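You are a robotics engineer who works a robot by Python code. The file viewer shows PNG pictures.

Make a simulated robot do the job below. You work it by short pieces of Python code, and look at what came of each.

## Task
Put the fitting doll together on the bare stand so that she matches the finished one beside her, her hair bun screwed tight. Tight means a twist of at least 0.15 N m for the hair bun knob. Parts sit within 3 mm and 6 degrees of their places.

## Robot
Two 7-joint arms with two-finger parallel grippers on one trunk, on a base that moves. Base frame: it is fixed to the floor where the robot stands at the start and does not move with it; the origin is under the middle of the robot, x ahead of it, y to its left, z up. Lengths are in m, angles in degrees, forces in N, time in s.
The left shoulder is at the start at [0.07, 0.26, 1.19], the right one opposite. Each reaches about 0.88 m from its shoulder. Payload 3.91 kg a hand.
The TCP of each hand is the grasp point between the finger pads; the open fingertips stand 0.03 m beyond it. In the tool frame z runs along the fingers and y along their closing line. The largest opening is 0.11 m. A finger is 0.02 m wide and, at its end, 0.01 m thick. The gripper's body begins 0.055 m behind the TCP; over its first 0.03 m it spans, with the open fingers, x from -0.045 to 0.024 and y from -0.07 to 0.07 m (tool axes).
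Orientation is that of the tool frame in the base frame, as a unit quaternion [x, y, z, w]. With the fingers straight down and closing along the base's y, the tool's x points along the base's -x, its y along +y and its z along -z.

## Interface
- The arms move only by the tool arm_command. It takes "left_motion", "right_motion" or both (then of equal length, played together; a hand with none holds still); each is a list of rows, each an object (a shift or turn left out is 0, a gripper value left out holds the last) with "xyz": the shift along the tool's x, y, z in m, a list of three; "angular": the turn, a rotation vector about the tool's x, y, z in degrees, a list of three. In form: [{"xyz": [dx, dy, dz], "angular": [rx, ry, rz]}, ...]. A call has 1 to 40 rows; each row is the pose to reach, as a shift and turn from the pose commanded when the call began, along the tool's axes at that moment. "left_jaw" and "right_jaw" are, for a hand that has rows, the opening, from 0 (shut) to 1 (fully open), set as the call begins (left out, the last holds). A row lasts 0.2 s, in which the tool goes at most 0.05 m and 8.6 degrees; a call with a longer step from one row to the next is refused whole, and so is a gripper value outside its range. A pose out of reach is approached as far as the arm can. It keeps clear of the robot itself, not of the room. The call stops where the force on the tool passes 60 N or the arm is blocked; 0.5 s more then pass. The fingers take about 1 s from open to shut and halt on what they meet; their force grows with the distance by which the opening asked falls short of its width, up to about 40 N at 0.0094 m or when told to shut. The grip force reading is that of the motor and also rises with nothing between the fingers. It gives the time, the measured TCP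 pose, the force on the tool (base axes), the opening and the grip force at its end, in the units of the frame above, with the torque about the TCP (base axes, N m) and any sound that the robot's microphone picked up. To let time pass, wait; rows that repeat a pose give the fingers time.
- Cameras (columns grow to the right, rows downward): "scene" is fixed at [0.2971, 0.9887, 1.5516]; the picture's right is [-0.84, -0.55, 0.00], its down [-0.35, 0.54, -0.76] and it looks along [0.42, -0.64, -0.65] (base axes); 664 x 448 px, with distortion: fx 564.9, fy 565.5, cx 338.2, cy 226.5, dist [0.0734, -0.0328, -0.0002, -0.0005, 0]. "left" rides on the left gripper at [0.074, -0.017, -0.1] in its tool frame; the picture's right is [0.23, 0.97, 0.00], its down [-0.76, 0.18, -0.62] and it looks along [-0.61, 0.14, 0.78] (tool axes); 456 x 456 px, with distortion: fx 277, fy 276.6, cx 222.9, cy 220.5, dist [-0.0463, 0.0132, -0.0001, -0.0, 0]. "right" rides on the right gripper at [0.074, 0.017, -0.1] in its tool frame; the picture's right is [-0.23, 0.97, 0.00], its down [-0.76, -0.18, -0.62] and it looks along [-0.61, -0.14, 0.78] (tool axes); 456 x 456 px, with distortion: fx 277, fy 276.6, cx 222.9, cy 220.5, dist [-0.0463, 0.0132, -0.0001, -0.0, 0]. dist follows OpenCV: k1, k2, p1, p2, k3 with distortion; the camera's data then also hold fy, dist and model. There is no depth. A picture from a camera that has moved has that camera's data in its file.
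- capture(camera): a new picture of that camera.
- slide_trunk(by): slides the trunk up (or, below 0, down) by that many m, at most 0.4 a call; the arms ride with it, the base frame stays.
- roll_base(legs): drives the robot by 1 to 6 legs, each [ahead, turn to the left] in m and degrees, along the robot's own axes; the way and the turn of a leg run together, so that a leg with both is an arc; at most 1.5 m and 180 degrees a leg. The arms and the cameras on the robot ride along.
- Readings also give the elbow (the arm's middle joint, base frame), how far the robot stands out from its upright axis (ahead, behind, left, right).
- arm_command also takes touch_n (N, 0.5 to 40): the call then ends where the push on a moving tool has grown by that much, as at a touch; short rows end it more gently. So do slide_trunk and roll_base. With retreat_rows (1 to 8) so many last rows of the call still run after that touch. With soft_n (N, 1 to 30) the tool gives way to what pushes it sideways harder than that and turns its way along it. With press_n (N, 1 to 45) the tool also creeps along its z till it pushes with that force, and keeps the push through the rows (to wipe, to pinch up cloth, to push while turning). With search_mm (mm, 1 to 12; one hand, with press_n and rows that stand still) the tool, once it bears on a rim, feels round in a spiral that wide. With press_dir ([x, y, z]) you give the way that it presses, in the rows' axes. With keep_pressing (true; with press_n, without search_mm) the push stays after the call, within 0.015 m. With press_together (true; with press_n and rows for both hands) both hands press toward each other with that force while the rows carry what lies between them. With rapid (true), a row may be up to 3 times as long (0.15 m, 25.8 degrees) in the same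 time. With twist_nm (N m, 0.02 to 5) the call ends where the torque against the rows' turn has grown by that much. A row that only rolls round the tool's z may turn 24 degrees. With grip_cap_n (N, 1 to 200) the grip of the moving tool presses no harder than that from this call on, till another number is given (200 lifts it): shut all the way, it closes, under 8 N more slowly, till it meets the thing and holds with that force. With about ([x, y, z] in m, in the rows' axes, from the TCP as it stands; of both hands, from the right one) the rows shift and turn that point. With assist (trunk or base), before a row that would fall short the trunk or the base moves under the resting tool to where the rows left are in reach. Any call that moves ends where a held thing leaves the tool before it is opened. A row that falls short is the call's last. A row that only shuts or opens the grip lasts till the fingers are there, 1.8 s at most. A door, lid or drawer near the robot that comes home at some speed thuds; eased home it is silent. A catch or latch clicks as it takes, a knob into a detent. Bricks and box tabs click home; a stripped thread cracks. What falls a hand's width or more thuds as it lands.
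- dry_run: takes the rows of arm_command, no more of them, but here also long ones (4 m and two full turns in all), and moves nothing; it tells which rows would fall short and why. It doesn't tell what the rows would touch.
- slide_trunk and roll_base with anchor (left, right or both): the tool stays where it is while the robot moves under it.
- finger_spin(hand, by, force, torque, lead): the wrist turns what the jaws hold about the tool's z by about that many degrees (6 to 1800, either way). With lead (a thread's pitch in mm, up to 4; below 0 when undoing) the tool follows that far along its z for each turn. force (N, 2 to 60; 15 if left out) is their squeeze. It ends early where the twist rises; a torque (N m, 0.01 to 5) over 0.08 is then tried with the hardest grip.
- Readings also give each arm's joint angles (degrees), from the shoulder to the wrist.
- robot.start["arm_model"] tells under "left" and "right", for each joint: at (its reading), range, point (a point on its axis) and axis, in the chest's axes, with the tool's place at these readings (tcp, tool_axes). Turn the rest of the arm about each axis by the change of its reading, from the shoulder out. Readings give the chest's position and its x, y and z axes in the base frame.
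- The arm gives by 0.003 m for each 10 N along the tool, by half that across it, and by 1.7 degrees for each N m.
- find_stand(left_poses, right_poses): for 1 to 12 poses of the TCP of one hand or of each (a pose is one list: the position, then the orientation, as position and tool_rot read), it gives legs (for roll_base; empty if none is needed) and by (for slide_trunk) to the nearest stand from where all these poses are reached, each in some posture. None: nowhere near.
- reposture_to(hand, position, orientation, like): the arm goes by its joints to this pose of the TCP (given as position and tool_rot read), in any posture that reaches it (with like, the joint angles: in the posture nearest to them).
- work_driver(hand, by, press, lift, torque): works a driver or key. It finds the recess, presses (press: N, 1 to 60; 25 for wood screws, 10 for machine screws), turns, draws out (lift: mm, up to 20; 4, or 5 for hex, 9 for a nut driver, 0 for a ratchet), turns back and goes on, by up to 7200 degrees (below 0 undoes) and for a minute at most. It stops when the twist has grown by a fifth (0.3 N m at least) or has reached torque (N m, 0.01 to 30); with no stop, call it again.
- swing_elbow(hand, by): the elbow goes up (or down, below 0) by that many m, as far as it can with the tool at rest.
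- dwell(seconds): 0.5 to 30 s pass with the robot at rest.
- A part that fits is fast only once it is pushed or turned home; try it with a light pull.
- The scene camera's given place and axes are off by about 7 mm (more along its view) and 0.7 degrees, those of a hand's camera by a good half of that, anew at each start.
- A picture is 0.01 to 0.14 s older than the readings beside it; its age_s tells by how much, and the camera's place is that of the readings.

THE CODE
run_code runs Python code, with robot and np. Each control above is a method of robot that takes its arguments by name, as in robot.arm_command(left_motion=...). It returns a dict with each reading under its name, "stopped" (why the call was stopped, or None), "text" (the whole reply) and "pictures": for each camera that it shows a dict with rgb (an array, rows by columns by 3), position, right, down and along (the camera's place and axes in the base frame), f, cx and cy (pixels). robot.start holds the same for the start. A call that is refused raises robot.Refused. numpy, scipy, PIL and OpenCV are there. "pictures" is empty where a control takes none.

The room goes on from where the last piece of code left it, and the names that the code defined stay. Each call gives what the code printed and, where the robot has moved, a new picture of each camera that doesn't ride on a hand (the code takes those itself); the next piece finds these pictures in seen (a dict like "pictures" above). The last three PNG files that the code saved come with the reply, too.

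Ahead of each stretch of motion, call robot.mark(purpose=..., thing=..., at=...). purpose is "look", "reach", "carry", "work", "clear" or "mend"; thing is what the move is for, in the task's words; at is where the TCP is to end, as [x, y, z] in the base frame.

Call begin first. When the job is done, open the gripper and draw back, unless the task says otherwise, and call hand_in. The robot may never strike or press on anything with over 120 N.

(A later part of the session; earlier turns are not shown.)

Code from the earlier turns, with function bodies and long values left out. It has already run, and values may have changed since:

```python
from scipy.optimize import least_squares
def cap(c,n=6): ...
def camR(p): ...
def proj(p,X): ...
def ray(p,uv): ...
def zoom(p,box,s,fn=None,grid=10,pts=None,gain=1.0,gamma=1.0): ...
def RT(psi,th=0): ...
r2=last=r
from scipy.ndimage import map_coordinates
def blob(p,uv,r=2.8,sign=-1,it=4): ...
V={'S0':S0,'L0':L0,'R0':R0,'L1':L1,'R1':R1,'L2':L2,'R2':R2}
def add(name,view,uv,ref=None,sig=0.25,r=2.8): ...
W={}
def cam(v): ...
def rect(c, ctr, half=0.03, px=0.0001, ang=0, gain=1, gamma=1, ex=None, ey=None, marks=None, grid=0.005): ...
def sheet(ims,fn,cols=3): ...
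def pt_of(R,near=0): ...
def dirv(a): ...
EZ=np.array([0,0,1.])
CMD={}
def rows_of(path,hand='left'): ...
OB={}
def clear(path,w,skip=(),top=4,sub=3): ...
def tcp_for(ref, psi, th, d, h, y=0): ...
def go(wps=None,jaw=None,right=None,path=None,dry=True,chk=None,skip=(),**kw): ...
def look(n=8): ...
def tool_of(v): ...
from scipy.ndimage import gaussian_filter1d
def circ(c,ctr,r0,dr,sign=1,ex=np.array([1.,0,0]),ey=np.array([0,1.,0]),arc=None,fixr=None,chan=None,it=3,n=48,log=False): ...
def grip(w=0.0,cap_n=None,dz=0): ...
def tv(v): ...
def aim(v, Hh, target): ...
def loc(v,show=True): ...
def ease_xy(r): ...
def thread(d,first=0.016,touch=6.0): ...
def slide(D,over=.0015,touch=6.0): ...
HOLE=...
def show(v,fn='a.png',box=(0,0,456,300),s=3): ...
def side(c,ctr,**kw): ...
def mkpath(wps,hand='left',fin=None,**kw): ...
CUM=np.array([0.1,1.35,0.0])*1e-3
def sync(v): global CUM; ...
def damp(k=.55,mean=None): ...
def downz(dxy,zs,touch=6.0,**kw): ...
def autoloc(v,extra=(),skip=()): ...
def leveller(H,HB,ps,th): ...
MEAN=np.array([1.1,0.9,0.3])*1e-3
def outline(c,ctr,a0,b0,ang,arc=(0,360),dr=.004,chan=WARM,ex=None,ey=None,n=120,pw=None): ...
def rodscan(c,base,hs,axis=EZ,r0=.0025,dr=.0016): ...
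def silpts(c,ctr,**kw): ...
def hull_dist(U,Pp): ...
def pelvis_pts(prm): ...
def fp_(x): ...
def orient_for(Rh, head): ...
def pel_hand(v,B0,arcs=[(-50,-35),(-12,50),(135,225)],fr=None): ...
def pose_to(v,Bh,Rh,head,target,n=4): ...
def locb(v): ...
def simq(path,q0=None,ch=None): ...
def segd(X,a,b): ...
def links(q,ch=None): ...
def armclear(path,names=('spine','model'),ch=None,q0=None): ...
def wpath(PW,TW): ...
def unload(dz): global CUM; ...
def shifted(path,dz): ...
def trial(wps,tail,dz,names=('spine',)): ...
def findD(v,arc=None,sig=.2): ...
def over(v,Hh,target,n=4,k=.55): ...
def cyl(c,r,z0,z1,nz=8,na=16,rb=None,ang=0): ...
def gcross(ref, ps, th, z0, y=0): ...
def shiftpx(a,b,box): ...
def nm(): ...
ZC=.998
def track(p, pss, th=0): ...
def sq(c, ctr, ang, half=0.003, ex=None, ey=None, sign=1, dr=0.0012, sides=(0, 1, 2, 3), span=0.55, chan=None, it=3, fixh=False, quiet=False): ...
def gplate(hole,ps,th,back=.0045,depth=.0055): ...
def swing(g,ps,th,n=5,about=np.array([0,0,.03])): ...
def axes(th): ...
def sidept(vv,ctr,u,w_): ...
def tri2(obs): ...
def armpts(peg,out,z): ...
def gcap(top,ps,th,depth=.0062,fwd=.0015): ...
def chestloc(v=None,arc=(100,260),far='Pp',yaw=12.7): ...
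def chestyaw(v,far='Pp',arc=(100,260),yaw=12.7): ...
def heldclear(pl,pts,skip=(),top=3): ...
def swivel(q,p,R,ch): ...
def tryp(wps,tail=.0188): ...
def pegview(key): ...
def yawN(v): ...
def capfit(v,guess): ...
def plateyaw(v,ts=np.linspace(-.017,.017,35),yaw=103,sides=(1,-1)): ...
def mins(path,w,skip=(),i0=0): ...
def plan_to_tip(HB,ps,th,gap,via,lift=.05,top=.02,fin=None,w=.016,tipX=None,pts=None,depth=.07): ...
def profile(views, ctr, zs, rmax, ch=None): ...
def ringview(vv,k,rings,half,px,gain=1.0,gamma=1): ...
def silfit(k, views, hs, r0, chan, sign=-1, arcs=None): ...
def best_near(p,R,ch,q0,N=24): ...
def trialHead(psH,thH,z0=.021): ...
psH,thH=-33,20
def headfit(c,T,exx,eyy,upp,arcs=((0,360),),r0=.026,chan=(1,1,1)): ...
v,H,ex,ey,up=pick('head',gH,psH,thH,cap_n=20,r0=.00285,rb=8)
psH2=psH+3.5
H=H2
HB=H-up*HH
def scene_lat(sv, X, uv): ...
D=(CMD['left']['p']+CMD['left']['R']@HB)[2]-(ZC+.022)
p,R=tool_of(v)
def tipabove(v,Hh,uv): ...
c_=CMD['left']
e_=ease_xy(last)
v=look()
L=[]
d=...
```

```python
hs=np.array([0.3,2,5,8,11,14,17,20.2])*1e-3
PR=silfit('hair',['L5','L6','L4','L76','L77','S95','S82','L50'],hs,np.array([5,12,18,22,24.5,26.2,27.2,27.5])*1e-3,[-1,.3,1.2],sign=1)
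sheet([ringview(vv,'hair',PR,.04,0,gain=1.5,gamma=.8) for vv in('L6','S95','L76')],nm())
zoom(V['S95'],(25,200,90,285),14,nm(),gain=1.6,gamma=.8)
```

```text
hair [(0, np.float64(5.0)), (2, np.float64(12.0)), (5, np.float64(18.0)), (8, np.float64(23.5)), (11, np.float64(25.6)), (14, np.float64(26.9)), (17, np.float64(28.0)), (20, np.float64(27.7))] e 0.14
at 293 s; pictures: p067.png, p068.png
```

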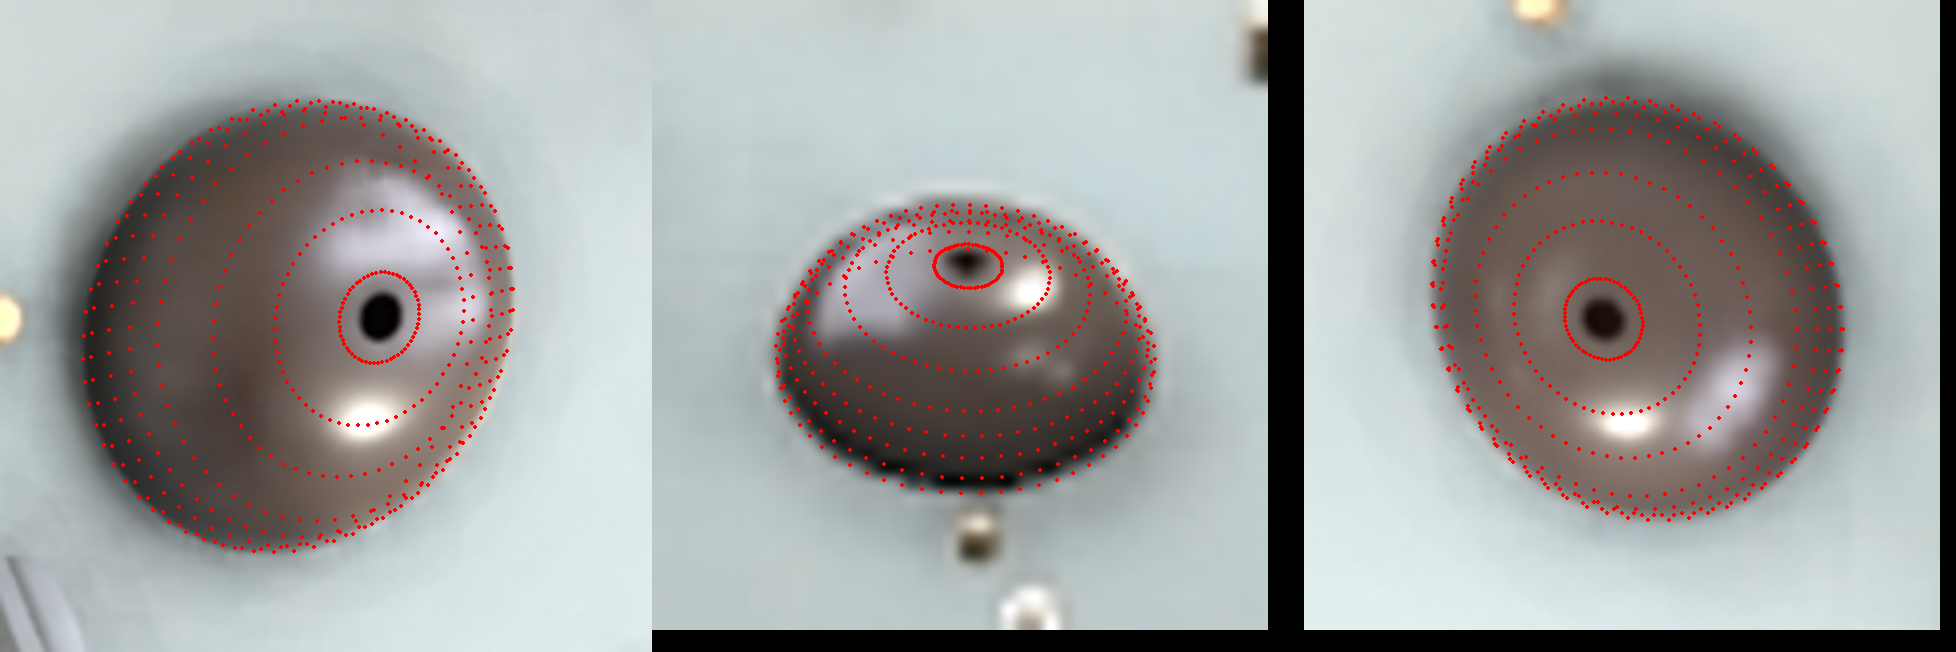

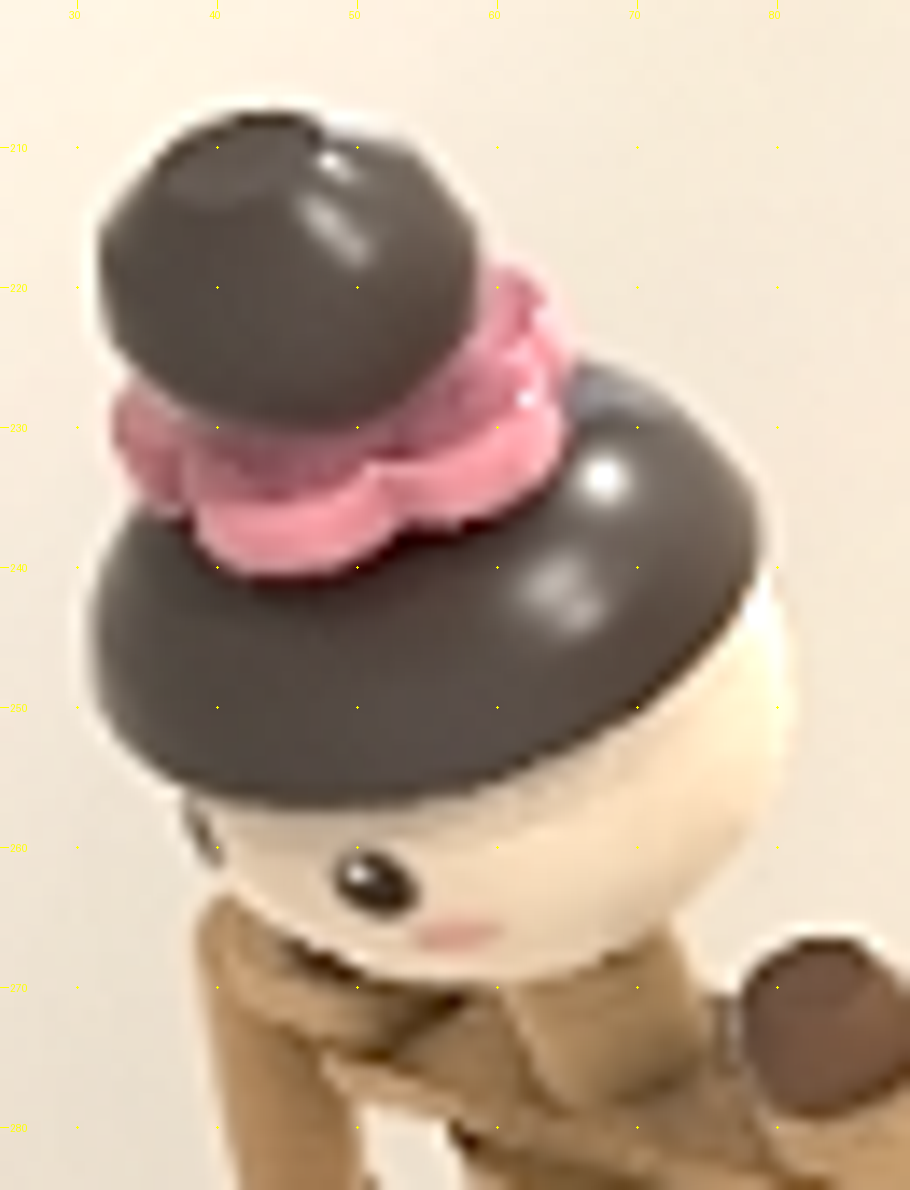

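```python
OB['headD']=np.vstack([cyl(W['st'],np.sqrt(.026**2-h**2),1.045+h,1.045+h,1,24) for h in np.linspace(-.024,.012,8)])
OB['hair']=np.vstack([cyl(W['hair'],r,W['hair'][2]-h,W['hair'][2]-h,1,36) for h,r in PR]); OB.pop('head',None)
psR,thR=-40,15; ZBh=W['hair'][2]-.0202
gR=tcp_for(W['hair'],psR,thR,.0072,ZBh+.0007); RR=RT(psR,thR); p0=CMD['left']['p']; top=p0+[0,0,.08]
wps=[(top,psH2,thH,.02),(np.r_[.64,.43,1.11],-35,18,.1),(gR+[0,0,.09],psR,thR,.06),(gR+[0,0,.010],psR,thR)]; pl=mkpath(wps); print(len(pl),mins(pl,.068)); clear([(gR,RR,psR)],.068)
Hq=RR.T@(W['hair']-[0,0,.0202]-gR); hovR=W['st']+[0,0,.005]-RR@Hq; c0=dict(CMD['left']); CMD['left']=dict(p=gR,R=RR,psi=psR)
pl2=mkpath([(gR+[0,0,.06],psR,thR,.04),(np.r_[.625,.43,hovR[2]+.016],psR,thR,.1),(hovR+[0,0,.016],psR,thR,.014),(hovR,psR,thR)]); CMD['left']=c0
armclear(pl+[(gR,RR,psR)]+pl2,names=('spine','headD')); t_=robot.dry_run(left_motion=rows_of(pl+[(gR,RR,psR)]+pl2+[(hovR-[0,0,.044],RR,0)]))['text']; print(t_)
m=mins(pl,.066)
if 'every row' in t_ and m['headD'][0]>5 and m.get('spine',(99,))[0]>10:
    robot.mark(purpose='reach',thing='hair',at=gR.tolist()); r=go(path=pl,jaw=.069,dry=False)
    v=look(); autoloc(v); show(v,nm())
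    V['S100']=cap('scene',8); zoom(V['S100'],(320,240,420,420),6,nm())
```

```text
17 {'hair': (9.0, 16), 'headD': (11.2, 1), 'spine': (27.1, 2), 'pegs': (35.8, 16), 'arm2post': (40.5, 15), 'capP': (43.1, 1)}
clear: [('hair', np.float64(6.0), 'tip', 0), ('pegs', np.float64(33.0), 'finger', 0), ('arm2post', np.float64(38.1), 'cam', 0), ('pegB', np.float64(43.9), 'tip', 0)]
arm clear {'spine': (71, 'fl', 0), 'headD': (102, 'fl', 0)} end q [  89.  100.  -90.  118.  -76.    5. -111.] min margin 5 err 0.0 elbow [0.25 0.64 1.39]
every row is in reach
t 296.6 stopped None | L [0.7326, 0.219, 0.8275] [0.932, -0.337, 0.123, 0.044] F [-0.3, -0.3, -0.1] T [0.01, -0.02, 0.01] w 0.069 gf 0.2 q [58.0, 31.3, -100.4, 78.7, -41.0, -21.2, -92.1] chest [0.2138, -0.0, 1.393]
  >> ["left joints allow a turn about the tool's z of: [100.0, -360.0]"]
   read-cmd mm [-1.9 -2.5 -2.7] deg [ 0.03 -0.05  0.25] rows 17
loc L100 [-1.15 -0.36  0.21 -0.    0.01  0.  ] {'hair': [0.0, 0.0]}
sync L100 [-1.74 -0.35 -1.44] cum [-0.9  1.  -0.3] [-39.83  15.14]
at 297 s; pictures: scene, p069.png, p070.png
```

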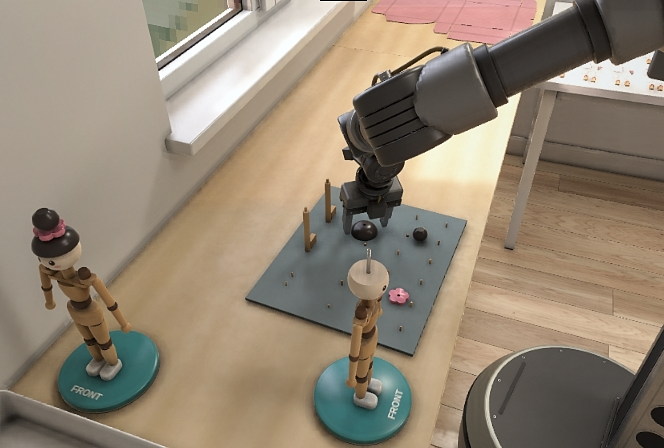

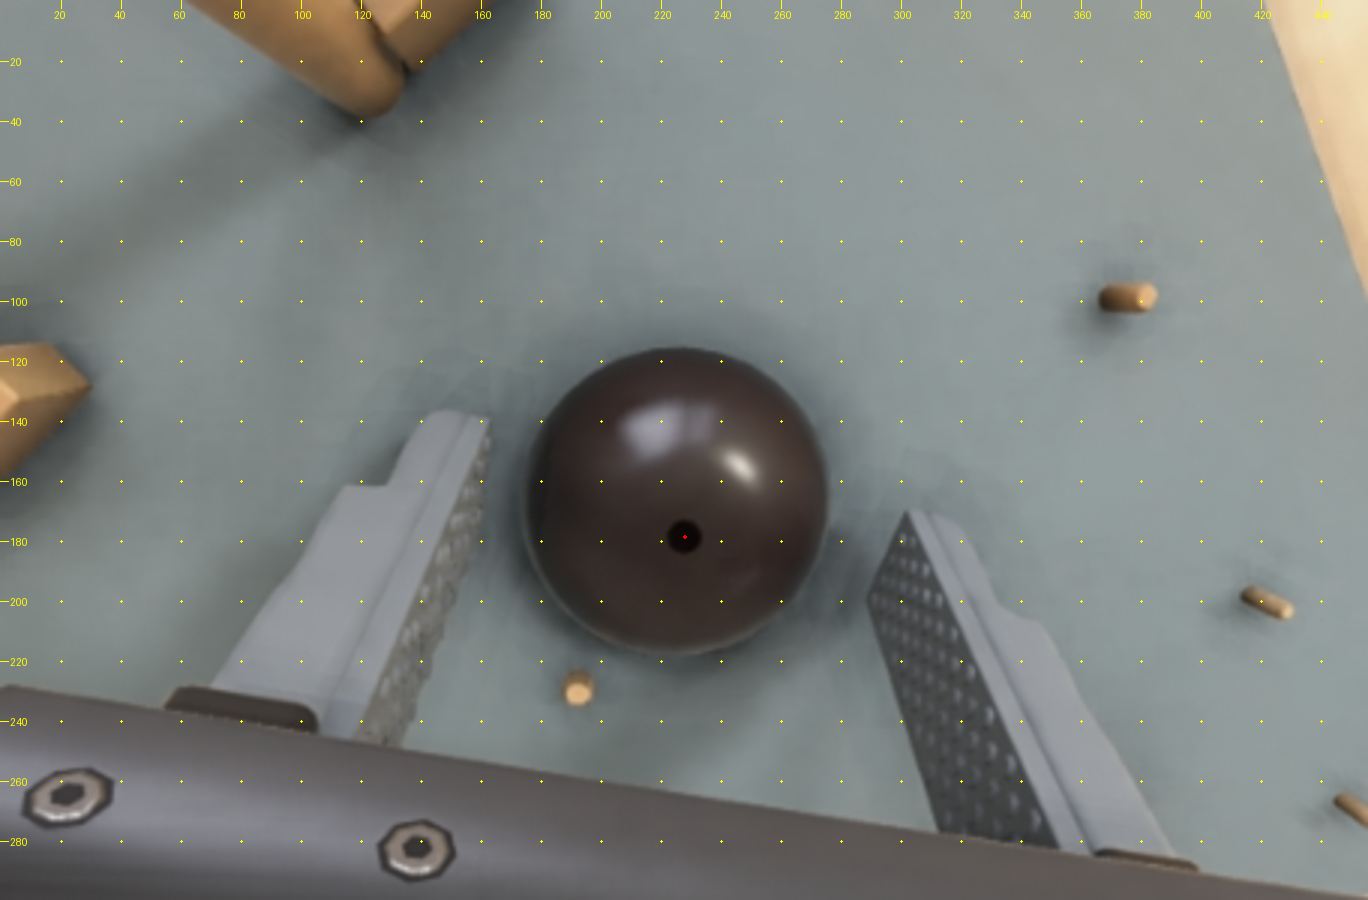

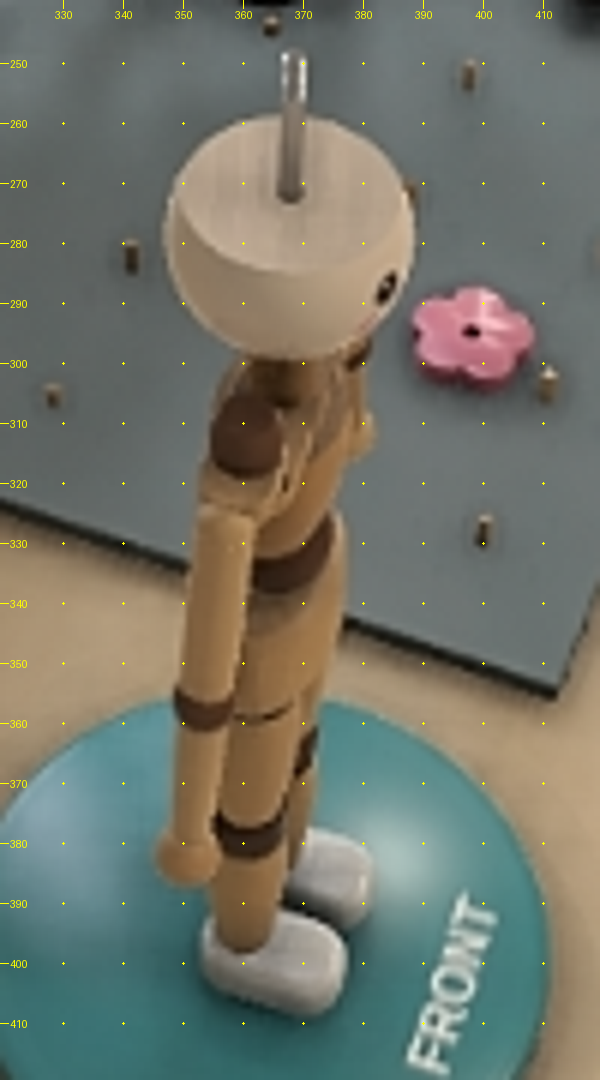

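```python
def eyeaz(sv,ctr,uv0,r=.0262):
    c=cam(sv); uv=blob(V[sv],uv0,4,-1,it=10); d=ray(c,uv); d/=np.linalg.norm(d); o=c['position']-ctr; b=o@d; t_=-b-np.sqrt(b*b-o@o+r*r); X=o+t_*d
    return np.round(uv,2),round(np.degrees(np.arctan2(X[1],X[0]))%360,1),round(X[2]*1e3,1)
hb=W['head']-[0,0,.012]; print('board',eyeaz('S88',hb,proj(cam('S88'),hb+.026*dirv(167))),eyeaz('S0',hb,proj(cam('S0'),hb+.026*dirv(167))))
def scene_ctr(sv,X,r=.026):
    c=cam(sv); d=X-c['position']; L=np.linalg.norm(d); d/=L; e1=np.cross(d,EZ); e1/=np.linalg.norm(e1); e2=np.cross(e1,d)
    S2,r2,e=circ(c,X,r,.003,sign=-1,ex=e1,ey=e2,arc=[(150,215),(-20,10),(225,245)],chan=[1,0,-1],n=120,fixr=r); return S2,round((S2-X)@e1*1e3,2),round((S2-X)@e2*1e3,2),round(e,2)
hd=np.r_[W['st'][:2],1.045]; s=scene_ctr('S100',hd); print('doll head centre',s[1:],eyeaz('S100',s[0],(384,287.5)))
s=scene_ctr('S88',hb); print('board head centre',s[1:],eyeaz('S88',s[0],proj(cam('S88'),hb+.026*dirv(167))))
v100=v; c=cam(v)
def hairfit(c,T,exx,eyy,upp,arcs=((-35,50),(125,215))):
    T,r_,e=circ(c,T,.00285,.001,ex=exx,ey=eyy,log=True); B,r2,e2=circ(c,T-upp*.0175,.0278,.002,sign=1,ex=exx,ey=eyy,arc=list(arcs),n=120,log=True); o=B-(T-upp*.0175)
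    print('hole r %.2f e %.2f; rim r %.2f e %.2f; offset ahead %.2f left %.2f'%(r_*1e3,e,r2*1e3,e2,o@exx*1e3,o@eyy*1e3)); return T,o
T0,o0=hairfit(c,W['hair'],dirv(psR),dirv(psR+90),EZ)
b=.55*(CUM-MEAN); print(b*1e3); c_=CMD['left']; tg=gR+b
r=go(path=[(c_['p']+(tg-c_['p'])*np.array([min(1,f*1.6)]*2+[f]),RR,psR) for f in(.35,.7,.9,1)],dry=False,touch_n=5)
```

```text
code164:2: RuntimeWarning: invalid value encountered in sqrt
  c=cam(sv); uv=blob(V[sv],uv0,4,-1,it=10); d=ray(c,uv); d/=np.linalg.norm(d); o=c['position']-ctr; b=o@d; t_=-b-np.sqrt(b*b-o@o+r*r); X=o+t_*d
board (array([432.85, 269.15]), np.float64(nan), np.float64(nan)) (array([441.83, 260.72]), np.float64(166.2), np.float64(0.6))
doll head centre (np.float64(0.56), np.float64(-0.15), np.float64(0.05)) (array([384.12, 287.96]), np.float64(171.1), np.float64(1.4))
board head centre (np.float64(-0.06), np.float64(0.51), np.float64(0.09)) (array([432.85, 269.15]), np.float64(nan), np.float64(nan))
hole r 2.63 e 0.01; rim r 27.89 e 0.05; offset ahead 0.33 left -0.09
[-1.0946  0.0638 -0.3362]
t 297.8 stopped None | L [0.7351, 0.2205, 0.8202] [0.932, -0.337, 0.124, 0.045] F [-0.4, -0.2, 0.6] T [0.0, 0.01, -0.04] w 0.069 gf 0.0 q [57.4, 30.6, -100.7, 76.4, -39.9, -20.3, -93.4] chest [0.2138, -0.0001, 1.393]
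  >> ["left joints allow a turn about the tool's z of: [100.0, -360.0]"]
   read-cmd mm [ 1.7 -1.1  0.3] deg [-0.12 -0.11  0.24] rows 4
at 298 s; pictures: scene
```

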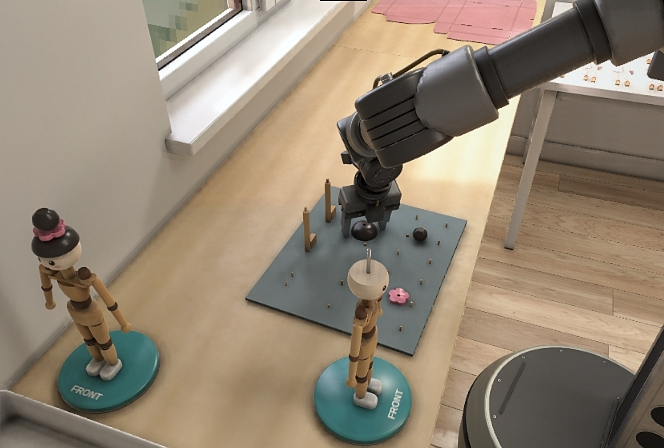

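```python
v=look(); autoloc(v); d=gR-CMD['left']['p']; print('to grasp',d*1e3); c_=CMD['left']
r=go(path=[(c_['p']+d*[.7,.7,.7],c_['R'],c_['psi'])],jaw=0,dry=False,grip_cap_n=20)
v=look(); ex,ey,up=axes(thR); G=RR.T@(W['hair']-gR); vR=v
H,o=hairfit(tv(v),G,ex,ey,up); print(H*1e3,G*1e3)
sheet([rect(tv(v),H,half=.04,px=.0001,ex=-ey,ey=ex,grid=.005,gain=1.6)],nm())
```

```text
loc L101 [-0.72 -0.7   0.16 -0.01  0.01  0.  ] {'hair': [0.0, 0.0]}
sync L101 [1.87 1.33 0.9 ] cum [1.  2.3 0.6] [-39.87  15.16]
to grasp [-0.7726 -1.3929 -0.5687]
t 298.7 stopped None | L [0.7341, 0.2191, 0.8194] [0.931, -0.34, 0.124, 0.046] F [1.6, 0.3, 2.2] T [-0.04, 0.0, -0.03] w 0.054 gf 17.3 q [57.4, 30.5, -100.7, 76.6, -39.8, -20.5, -93.5] chest [0.2133, -0.0001, 1.393]
  >> ["left joints allow a turn about the tool's z of: [100.0, -360.0]"]
   read-cmd mm [-0.6 -2.8 -1. ] deg [-0.19 -0.1  -0.13] rows 1
hole r 2.66 e 0.04; rim r 28.00 e 0.04; offset ahead 0.32 left -0.05
[ 2.3759  0.146  13.1282] [ 2.0016  0.     13.0279]
at 299 s; pictures: scene, p071.png
```

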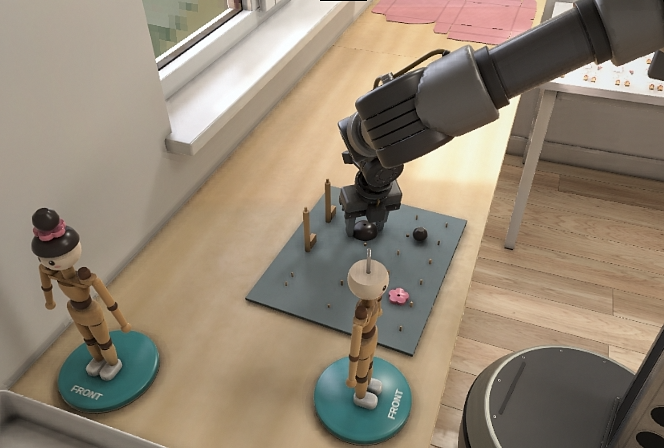

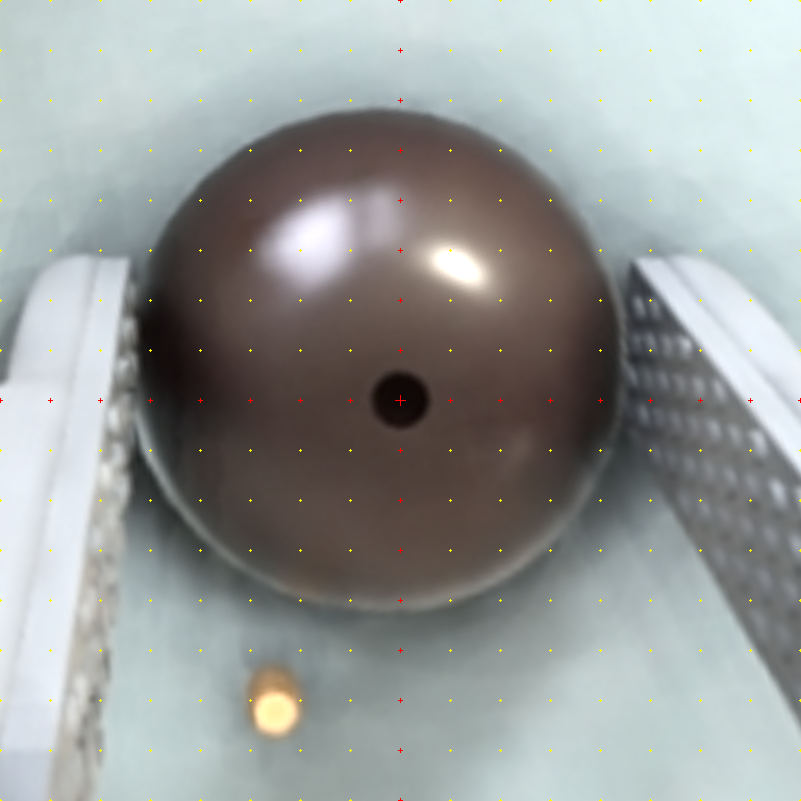

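```python
HR=.0202; HB=H-up*HR; HOLE.pop('hair',None); OB.pop('hair',None)
robot.mark(purpose='carry',thing='hair',at=(np.r_[W['st'][:2],1.057]-RR@HB).tolist()); c_=CMD['left']
r=go(path=[(c_['p']+[0,0,z],c_['R'],c_['psi']) for z in(.006,.016,.02)],dry=False)
v=look(); H2,o=hairfit(tv(v),H,ex,ey,up); print(H2*1e3)
pl,ok=plan_to_tip(HB,psR,thR,.005,[(.6,(.005,0),.016,.6,.12)],lift=.05,top=.016,w=.054,depth=.039)
if ok and np.linalg.norm(H2-H)<.0006 and last['left_grip_width']>.0535:
    r=go(path=pl,dry=False)
    v=look(); findD(v); c=cam(v)
    zoom(V[v],(100,0,400,260),4,nm(),grid=20,pts=proj(c,[W['flower'],W['c1'],W['c3'],W['st']]))
    H2,o=hairfit(tv(v),H,ex,ey,up); print(H2*1e3); print('aim',aim(v,HB,W['st'])*1e3)
    V['S104']=cap('scene',8); zoom(V['S104'],(325,200,415,310),8,nm())
```

```text
t 299.7 stopped None | L [0.7346, 0.2195, 0.8402] [0.931, -0.34, 0.123, 0.046] F [-0.6, 0.7, 0.6] T [-0.03, -0.04, -0.01] w 0.0541 gf 16.5 q [59.1, 32.0, -100.0, 80.4, -42.6, -21.5, -91.4] chest [0.2139, -0.0001, 1.393]
  >> ["left joints allow a turn about the tool's z of: [100.0, -360.0]"]
   read-cmd mm [-0.1 -2.4 -0.2] deg [-0.15  0.   -0.14] rows 3
hole r 2.66 e 0.04; rim r 27.98 e 0.06; offset ahead 0.23 left 0.01
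[ 2.397   0.1389 13.1339]
16 {'spine': (24.4, 15), 'arm2post': (44.3, 1), 'headD': (45.0, 15), 'pegs': (45.9, 1), 'arm1post': (54.2, 1), 'pegB': (62.2, 1)}
arm clear {'spine': (80, 'fl', 18), 'model': (322, 'fore', 2)} end q [  84.   99.  -96.  116.  -66.    2. -114.] min margin 5 err 0.0 elbow [0.26 0.64 1.39]
tail {'headD': (3.8, 3), 'spine': (23.0, 1), 'neckD': (42.4, 3), 'capP': (43.0, 3), 'capN': (47.0, 3), 'chestD': (47.1, 3)}
every row is in reach
[[94, -151, -14], [74, -118, 8], [52, -81, 20], [28, -44, 21], [11, -16, 21], [1, 0, 16], [0, 1, 7], [0, 1, 5]]
t 303.2 stopped None | L [0.5356, 0.5561, 1.1308] [0.931, -0.341, 0.123, 0.046] F [0.2, -0.3, 0.1] T [-0.04, -0.01, -0.01] w 0.0541 gf 17.0 q [88.9, 99.6, -89.6, 118.3, -75.2, 5.3, -110.9] chest [0.2129, 0.0001, 1.392]
  >> ["left joints allow a turn about the tool's z of: [60.0, -280.0]"]
   read-cmd mm [-0.2 -1.1 -2.6] deg [-0.13 -0.   -0.25] rows 16
disc L104 26 [ 0.74 -0.27  0.  ] r 74.73 e 0.05
hole r 2.10 e 0.11; rim r 28.36 e 0.12; offset ahead 0.65 left -0.37
[ 1.6636  0.4161 12.9374]
aim [-0.7071 -1.8707 -3.0671]
at 303 s; pictures: scene, p072.png, p073.png
```

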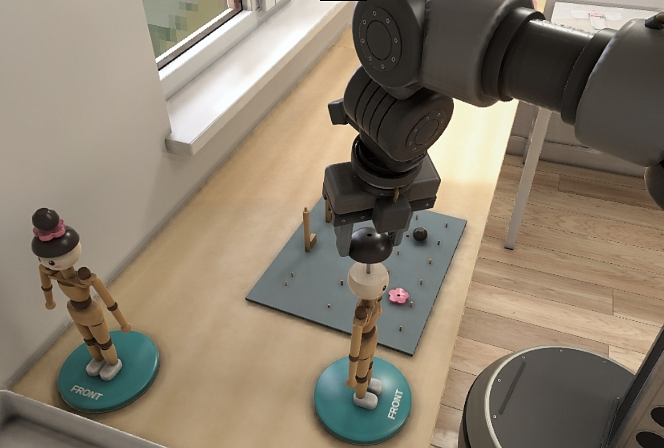

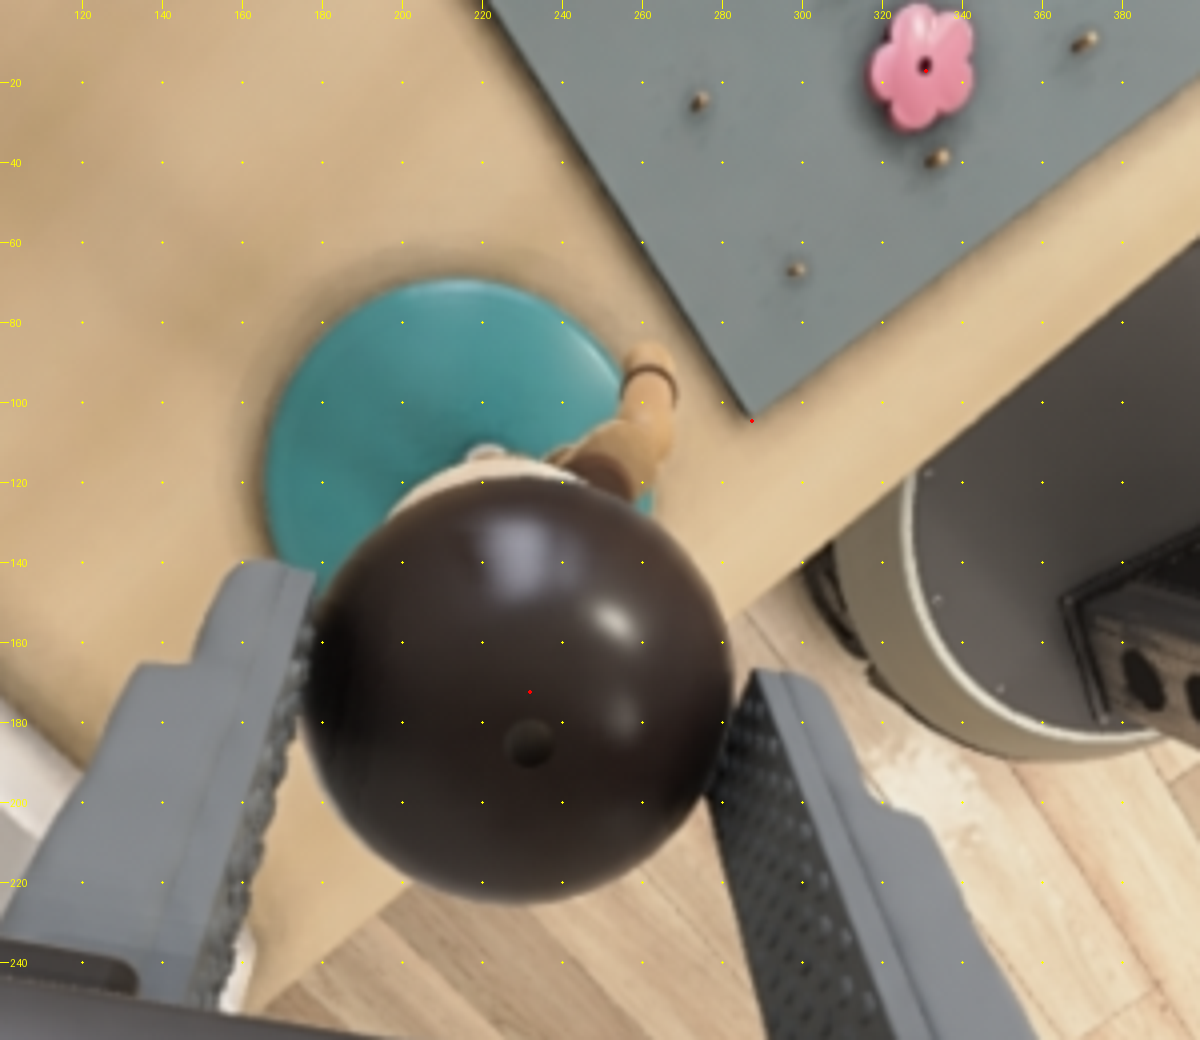

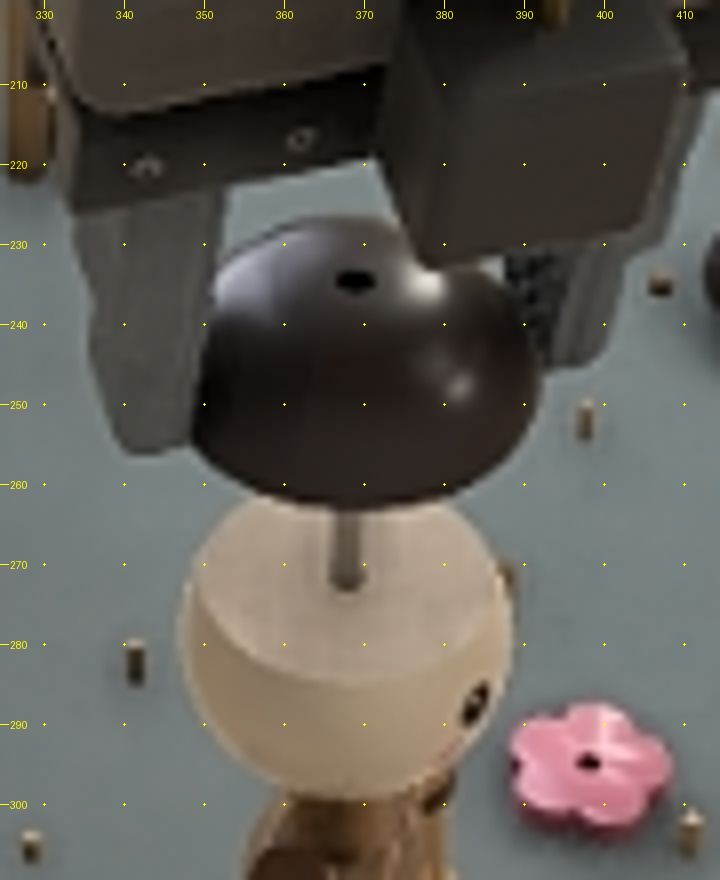

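```python
add('flower',v,proj(cam(v),W['flower'])+[0,-1.2],ref=-1,sig=.25,r=3); add('c1',v,(287.2,103.3),sig=.6); loc(v); sync(v)
p,R=tool_of(v); uvh=blob(V['S104'],(368.8,234.4),4,-1,it=10); s=scene_lat('S104',p+R@H,uvh); print(uvh,'hole by scene minus by hand',s)
d=aim(v,HB,W['st']); print('aim',d*1e3,'damp',damp()*1e3)
d=d-.5*(s[0]-.3)*1e-3*s[2]
r,dz=thread(d+damp(),first=.014,touch=6)
```

```text
loc L104 [-0.95  0.19 -0.06  0.01  0.03 -0.02] {'flower': [0.0, 0.1], 'c1': [0.2, 0.7], 'disc': [-0.1, -0.3]}
sync L104 [-0.26  0.72 -2.14] cum [ 0.7  3.1 -1.5] [-40.17  15.17]
[368.8828 234.6743] hole by scene minus by hand (np.float64(0.41218999383664295), np.float64(0.32981380008681893), array([-0.8738, -0.4863,  0.    ]))
aim [ 0.3138 -2.0953 -3.0232] damp [-0.2114  1.1888  0.    ]
t 305.1 stopped None | L [0.5362, 0.5539, 1.1176] [0.931, -0.34, 0.123, 0.046] F [1.0, 0.1, -0.5] T [0.01, -0.01, 0.01] w 0.0541 gf 16.9 q [87.5, 99.2, -91.4, 118.0, -72.3, 4.1, -111.2] chest [0.2126, 0.0001, 1.392]
  >> ["left joints allow a turn about the tool's z of: [60.0, -280.0]"]
   read-cmd mm [ 0.5 -3.1  1.4] deg [-0.15  0.   -0.14] rows 7
at 305 s; pictures: scene
```

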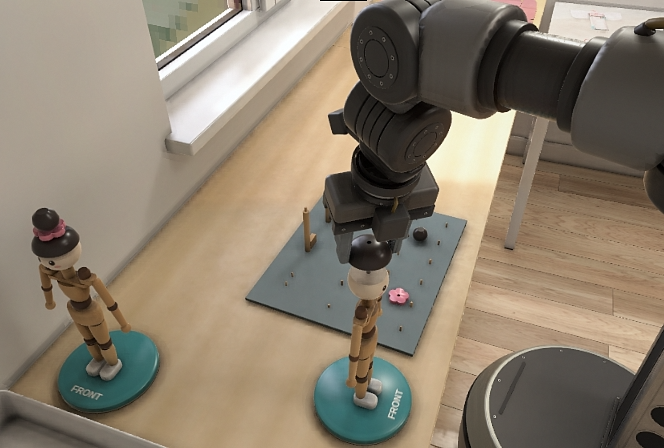

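```python
D=(CMD['left']['p']+CMD['left']['R']@HB)[2]-1.057; print('to go',D)
r=slide(D,over=.0003,touch=6)
v=look(); findD(v); loc(v); p,R=tool_of(v); print('hair top z',(p+R@H)[2])
zoom(V[v],(150,90,330,250),5,nm(),grid=10,gain=1.5)
V['S105']=cap('scene',8); zoom(V['S105'],(330,230,410,330),8,nm(),gain=1.3)
```

```text
to go 0.026955884081039327
t 306.9 stopped None | L [0.5349, 0.5541, 1.0914] [0.931, -0.34, 0.123, 0.046] F [-0.8, 2.5, 0.8] T [0.02, -0.01, -0.01] w 0.0541 gf 17.1 q [84.6, 98.7, -95.2, 117.0, -66.3, 1.7, -112.5] chest [0.2126, 0.0001, 1.392]
  >> ["left joints allow a turn about the tool's z of: [60.0, -280.0]"]
   read-cmd mm [-0.8 -2.9  2.4] deg [-0.15  0.   -0.14] rows 8
disc L105 28 [-1.68 -0.7   0.  ] r 75.09 e 0.05
loc L105 [ 1.    0.36 -0.06  0.01 -0.03 -0.  ] {'disc': [-0.3, -0.2]}
hair top z 1.0813245492439982
at 307 s; pictures: scene, p074.png, p075.png
```

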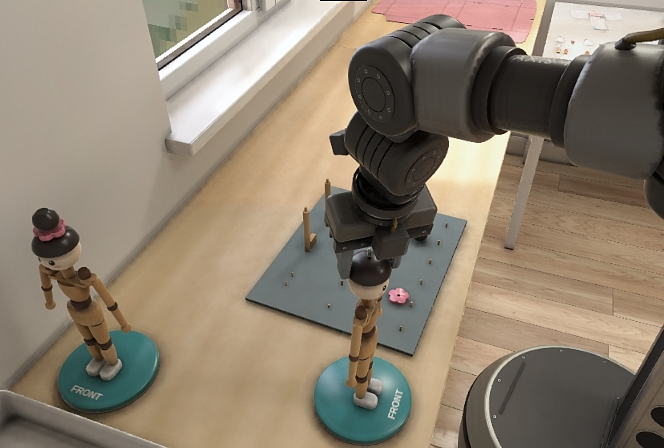

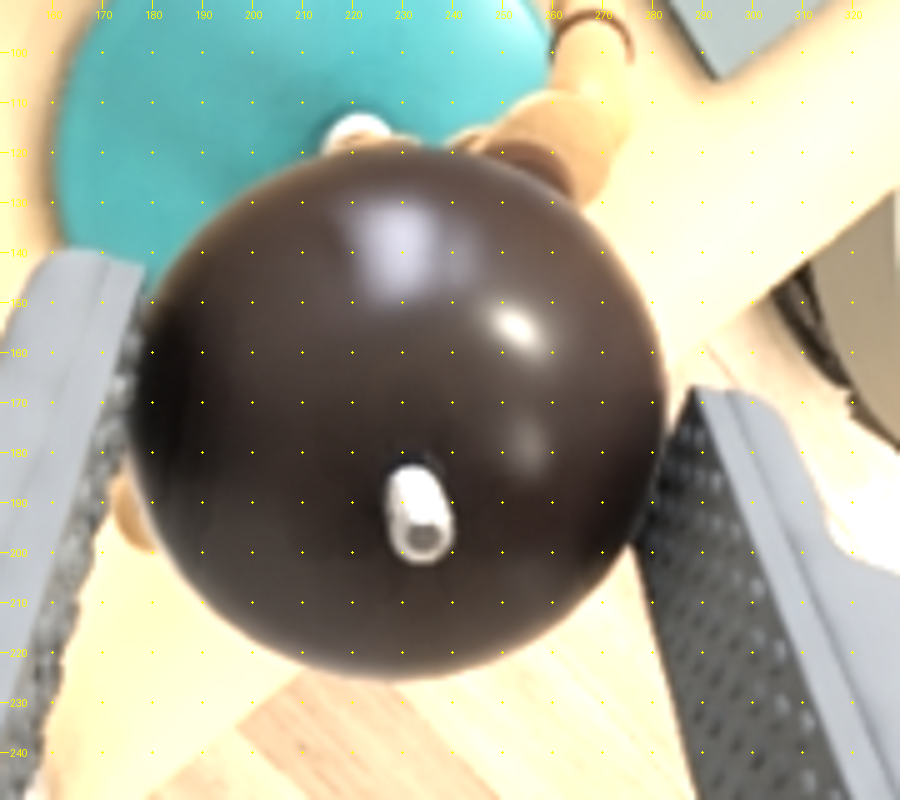

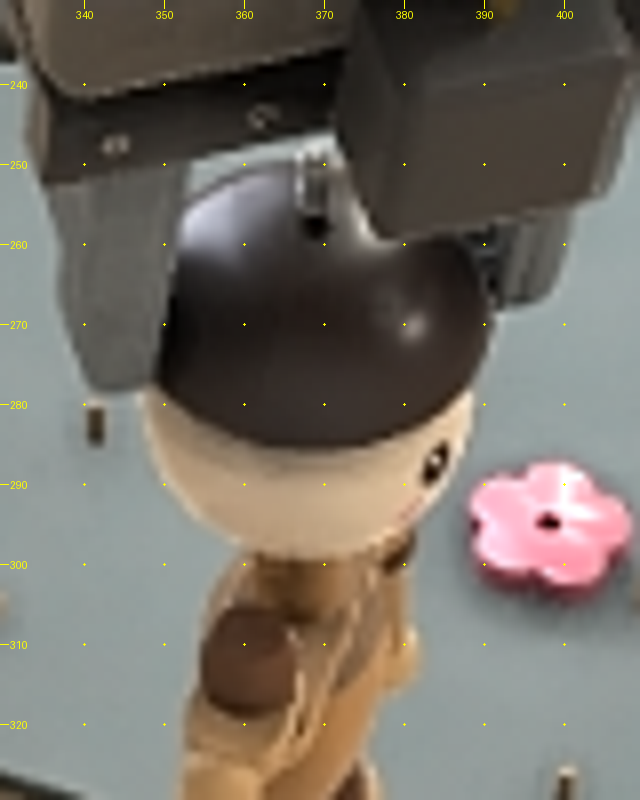

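```python
print('tip above hair top',tipabove(v,H,(234.2,196.8))*1e3); sync(v)
e_=ease_xy(last); print(e_*1e3)
r=downz(e_,[.0012,.0024,.0034],touch=4)
v=look(); findD(v); loc(v); p,R=tool_of(v); print('hair top z',(p+R@H)[2])
zoom(V[v],(200,160,270,220),12,nm(),grid=5,gain=1.2)
V['S106']=cap('scene',8); zoom(V['S106'],(330,230,410,330),8,nm(),gain=1.3)
```

```text
tip above hair top 15.23985122496409
sync L105 [ 0.35 -2.1   4.41] cum [1.1 1.  2.9] [-40.17  15.14]
[-0.1566  0.4893]
t 307.9 stopped None | L [0.5357, 0.5535, 1.0883] [0.931, -0.34, 0.124, 0.045] F [0.1, 1.3, 2.8] T [0.03, -0.03, -0.02] w 0.0541 gf 17.2 q [84.2, 98.6, -95.7, 116.8, -65.4, 1.5, -112.9] chest [0.213, 0.0008, 1.3924]
  >> ["left joints allow a turn about the tool's z of: [60.0, -280.0]"]
   read-cmd mm [-0.2 -1.9 -1.7] deg [-0.08 -0.14 -0.12] rows 3
disc L106 26 [ 0.26 -0.93  0.  ] r 74.61 e 0.04
loc L106 [-0.14  0.52  0.02  0.02  0.   -0.  ] {'disc': [-0.2, 0.2]}
hair top z 1.0754091744099517
at 308 s; pictures: scene, p076.png, p077.png
```

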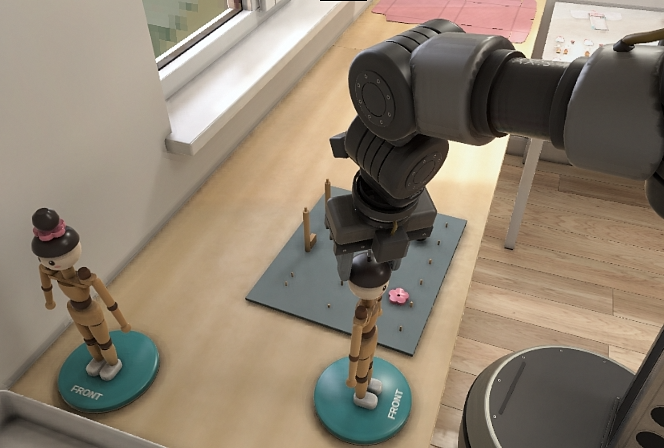

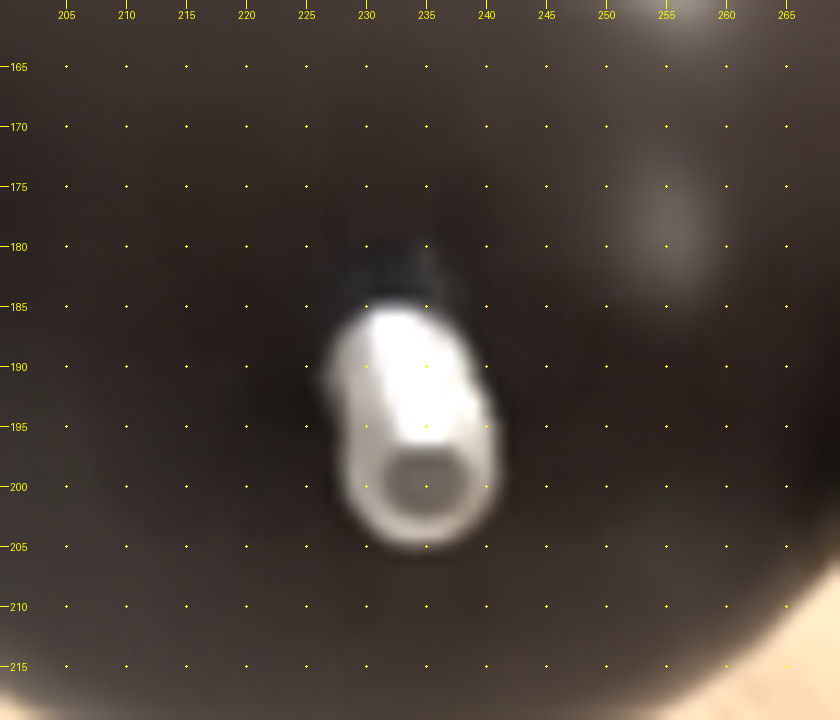

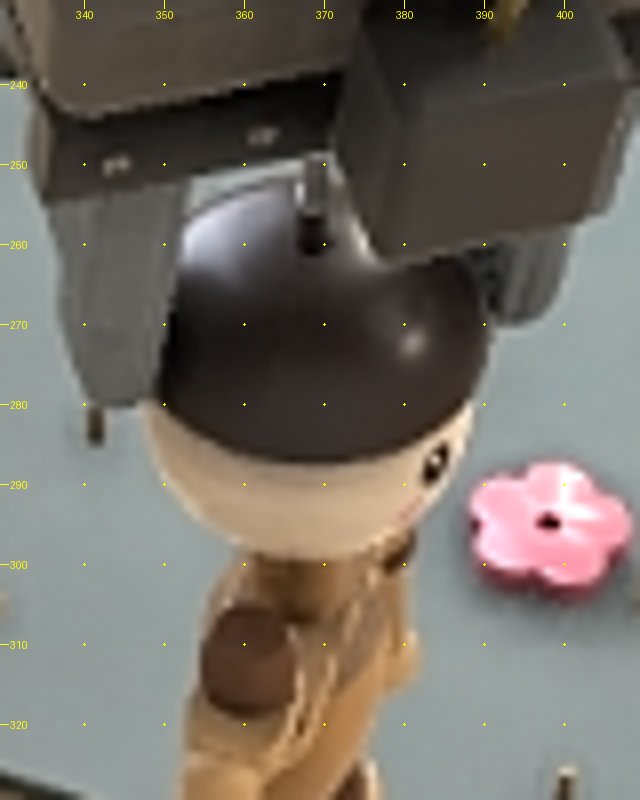

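```python
print('tip above hair top',tipabove(v,H,(234.9,199.7))*1e3)
robot.mark(purpose='clear',thing='hair',at=(CMD['left']['p']+[0,0,.05]).tolist()); r=grip(.068,dz=.001)
def flowerfit(c,ctr,exx,eyy,a0=None,h=.003,mask=None):
    g=c['f32']@np.array([1,-1.3,.3]); an=np.radians(np.arange(0,360,2)); D=np.cos(an)[:,None]*exx+np.sin(an)[:,None]*eyy; rs=np.arange(.011,.023,5e-5)
    uv=proj(c,(ctr+rs[None,:,None]*D[:,None]).reshape(-1,3)); I=map_coordinates(g,[uv[:,1],uv[:,0]],order=3,mode='nearest').reshape(len(an),-1); G=-gaussian_filter1d(I,5,axis=1,order=1,mode='nearest'); rr=rs[G.argmax(1)]*1e3
    P=np.c_[rr*np.cos(an),rr*np.sin(an)]; ok=G.max(1)>.4*np.percentile(G.max(1),80)
    if mask: ok&=mask(np.degrees(an))
    def f(x):
        L=x[:2]+x[3]*np.c_[np.cos(np.radians(x[2]+72*np.arange(5))),np.sin(np.radians(x[2]+72*np.arange(5)))]; return (np.linalg.norm(P[ok,None]-L,axis=2).min(1)-x[4])
    s=min((least_squares(f,[0,0,a,10.5,8.5],loss='cauchy',f_scale=.3) for a in ([a0] if a0 is not None else range(0,72,12))),key=lambda s:s.cost); print('flower',np.round(s.x,2),'mod72 %.1f'%(s.x[2]%72),'e %.2f'%np.median(np.abs(s.fun)),ok.sum()); return s.x
E1,E2=np.array([1.,0,0]),np.array([0,1.,0])
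for vv in('L91','L92','L55','L56'): FX=flowerfit(cam(vv),W['flower']-[0,0,.003],E1,E2)
cs=cam('S100'); 
Dm,r_,e=circ(cs,np.array([.902,.728,.7925]),.0742,.008,sign=1,chan=[1,-.5,-.5],n=120); Dm,r_,e=circ(cs,Dm,.0742,.004,sign=1,chan=[1,-.5,-.5],n=120); print('model disc',Dm,r_,e)
Do,r_,e=circ(cs,W['disc'],.0742,.004,sign=1,chan=[1,-.5,-.5],n=120); print('own disc',Do,r_,e)
sheet([rect(cs,np.r_[Dm[:2],.7965],half=.085,px=.0003,ang=0,grid=.01),rect(cs,np.r_[Do[:2],.7965],half=.085,px=.0003,ang=0,grid=.01),rect(cs,np.r_[Dm[:2],1.0815],half=.034,px=.00012,ang=0,gain=1.4)],nm())
```

```text
tip above hair top 18.70720791040691
t 308.6 stopped None | L [0.5358, 0.5538, 1.0879] [0.931, -0.341, 0.124, 0.046] F [-0.1, -0.4, -0.2] T [0.02, -0.02, -0.02] w 0.0683 gf 0.0 q [84.2, 98.6, -95.7, 116.8, -65.4, 1.5, -112.9] chest [0.2138, -0.0004, 1.3915]
  >> ["left joints allow a turn about the tool's z of: [60.0, -280.0]"]
   read-cmd mm [-0.1 -1.6 -3.1] deg [-0.17 -0.11 -0.24] rows 1
flower [ 0.29  0.03 35.45 -9.92  9.36] mod72 35.4 e 0.06 180
flower [ 0.36  0.12 71.37 10.09  9.24] mod72 71.4 e 0.06 180
flower [-1.56 -0.19 -0.38  9.98  9.54] mod72 71.6 e 0.24 180
flower [-1.59 -0.37 -0.81 10.06  9.45] mod72 71.2 e 0.19 180
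model disc [0.9086 0.7264 0.7925] 0.07472771183378997 0.14911189315393697
own disc [0.5406 0.5521 0.7925] 0.07484542408021018 0.1425819535267609
at 309 s; pictures: scene, p078.png
```

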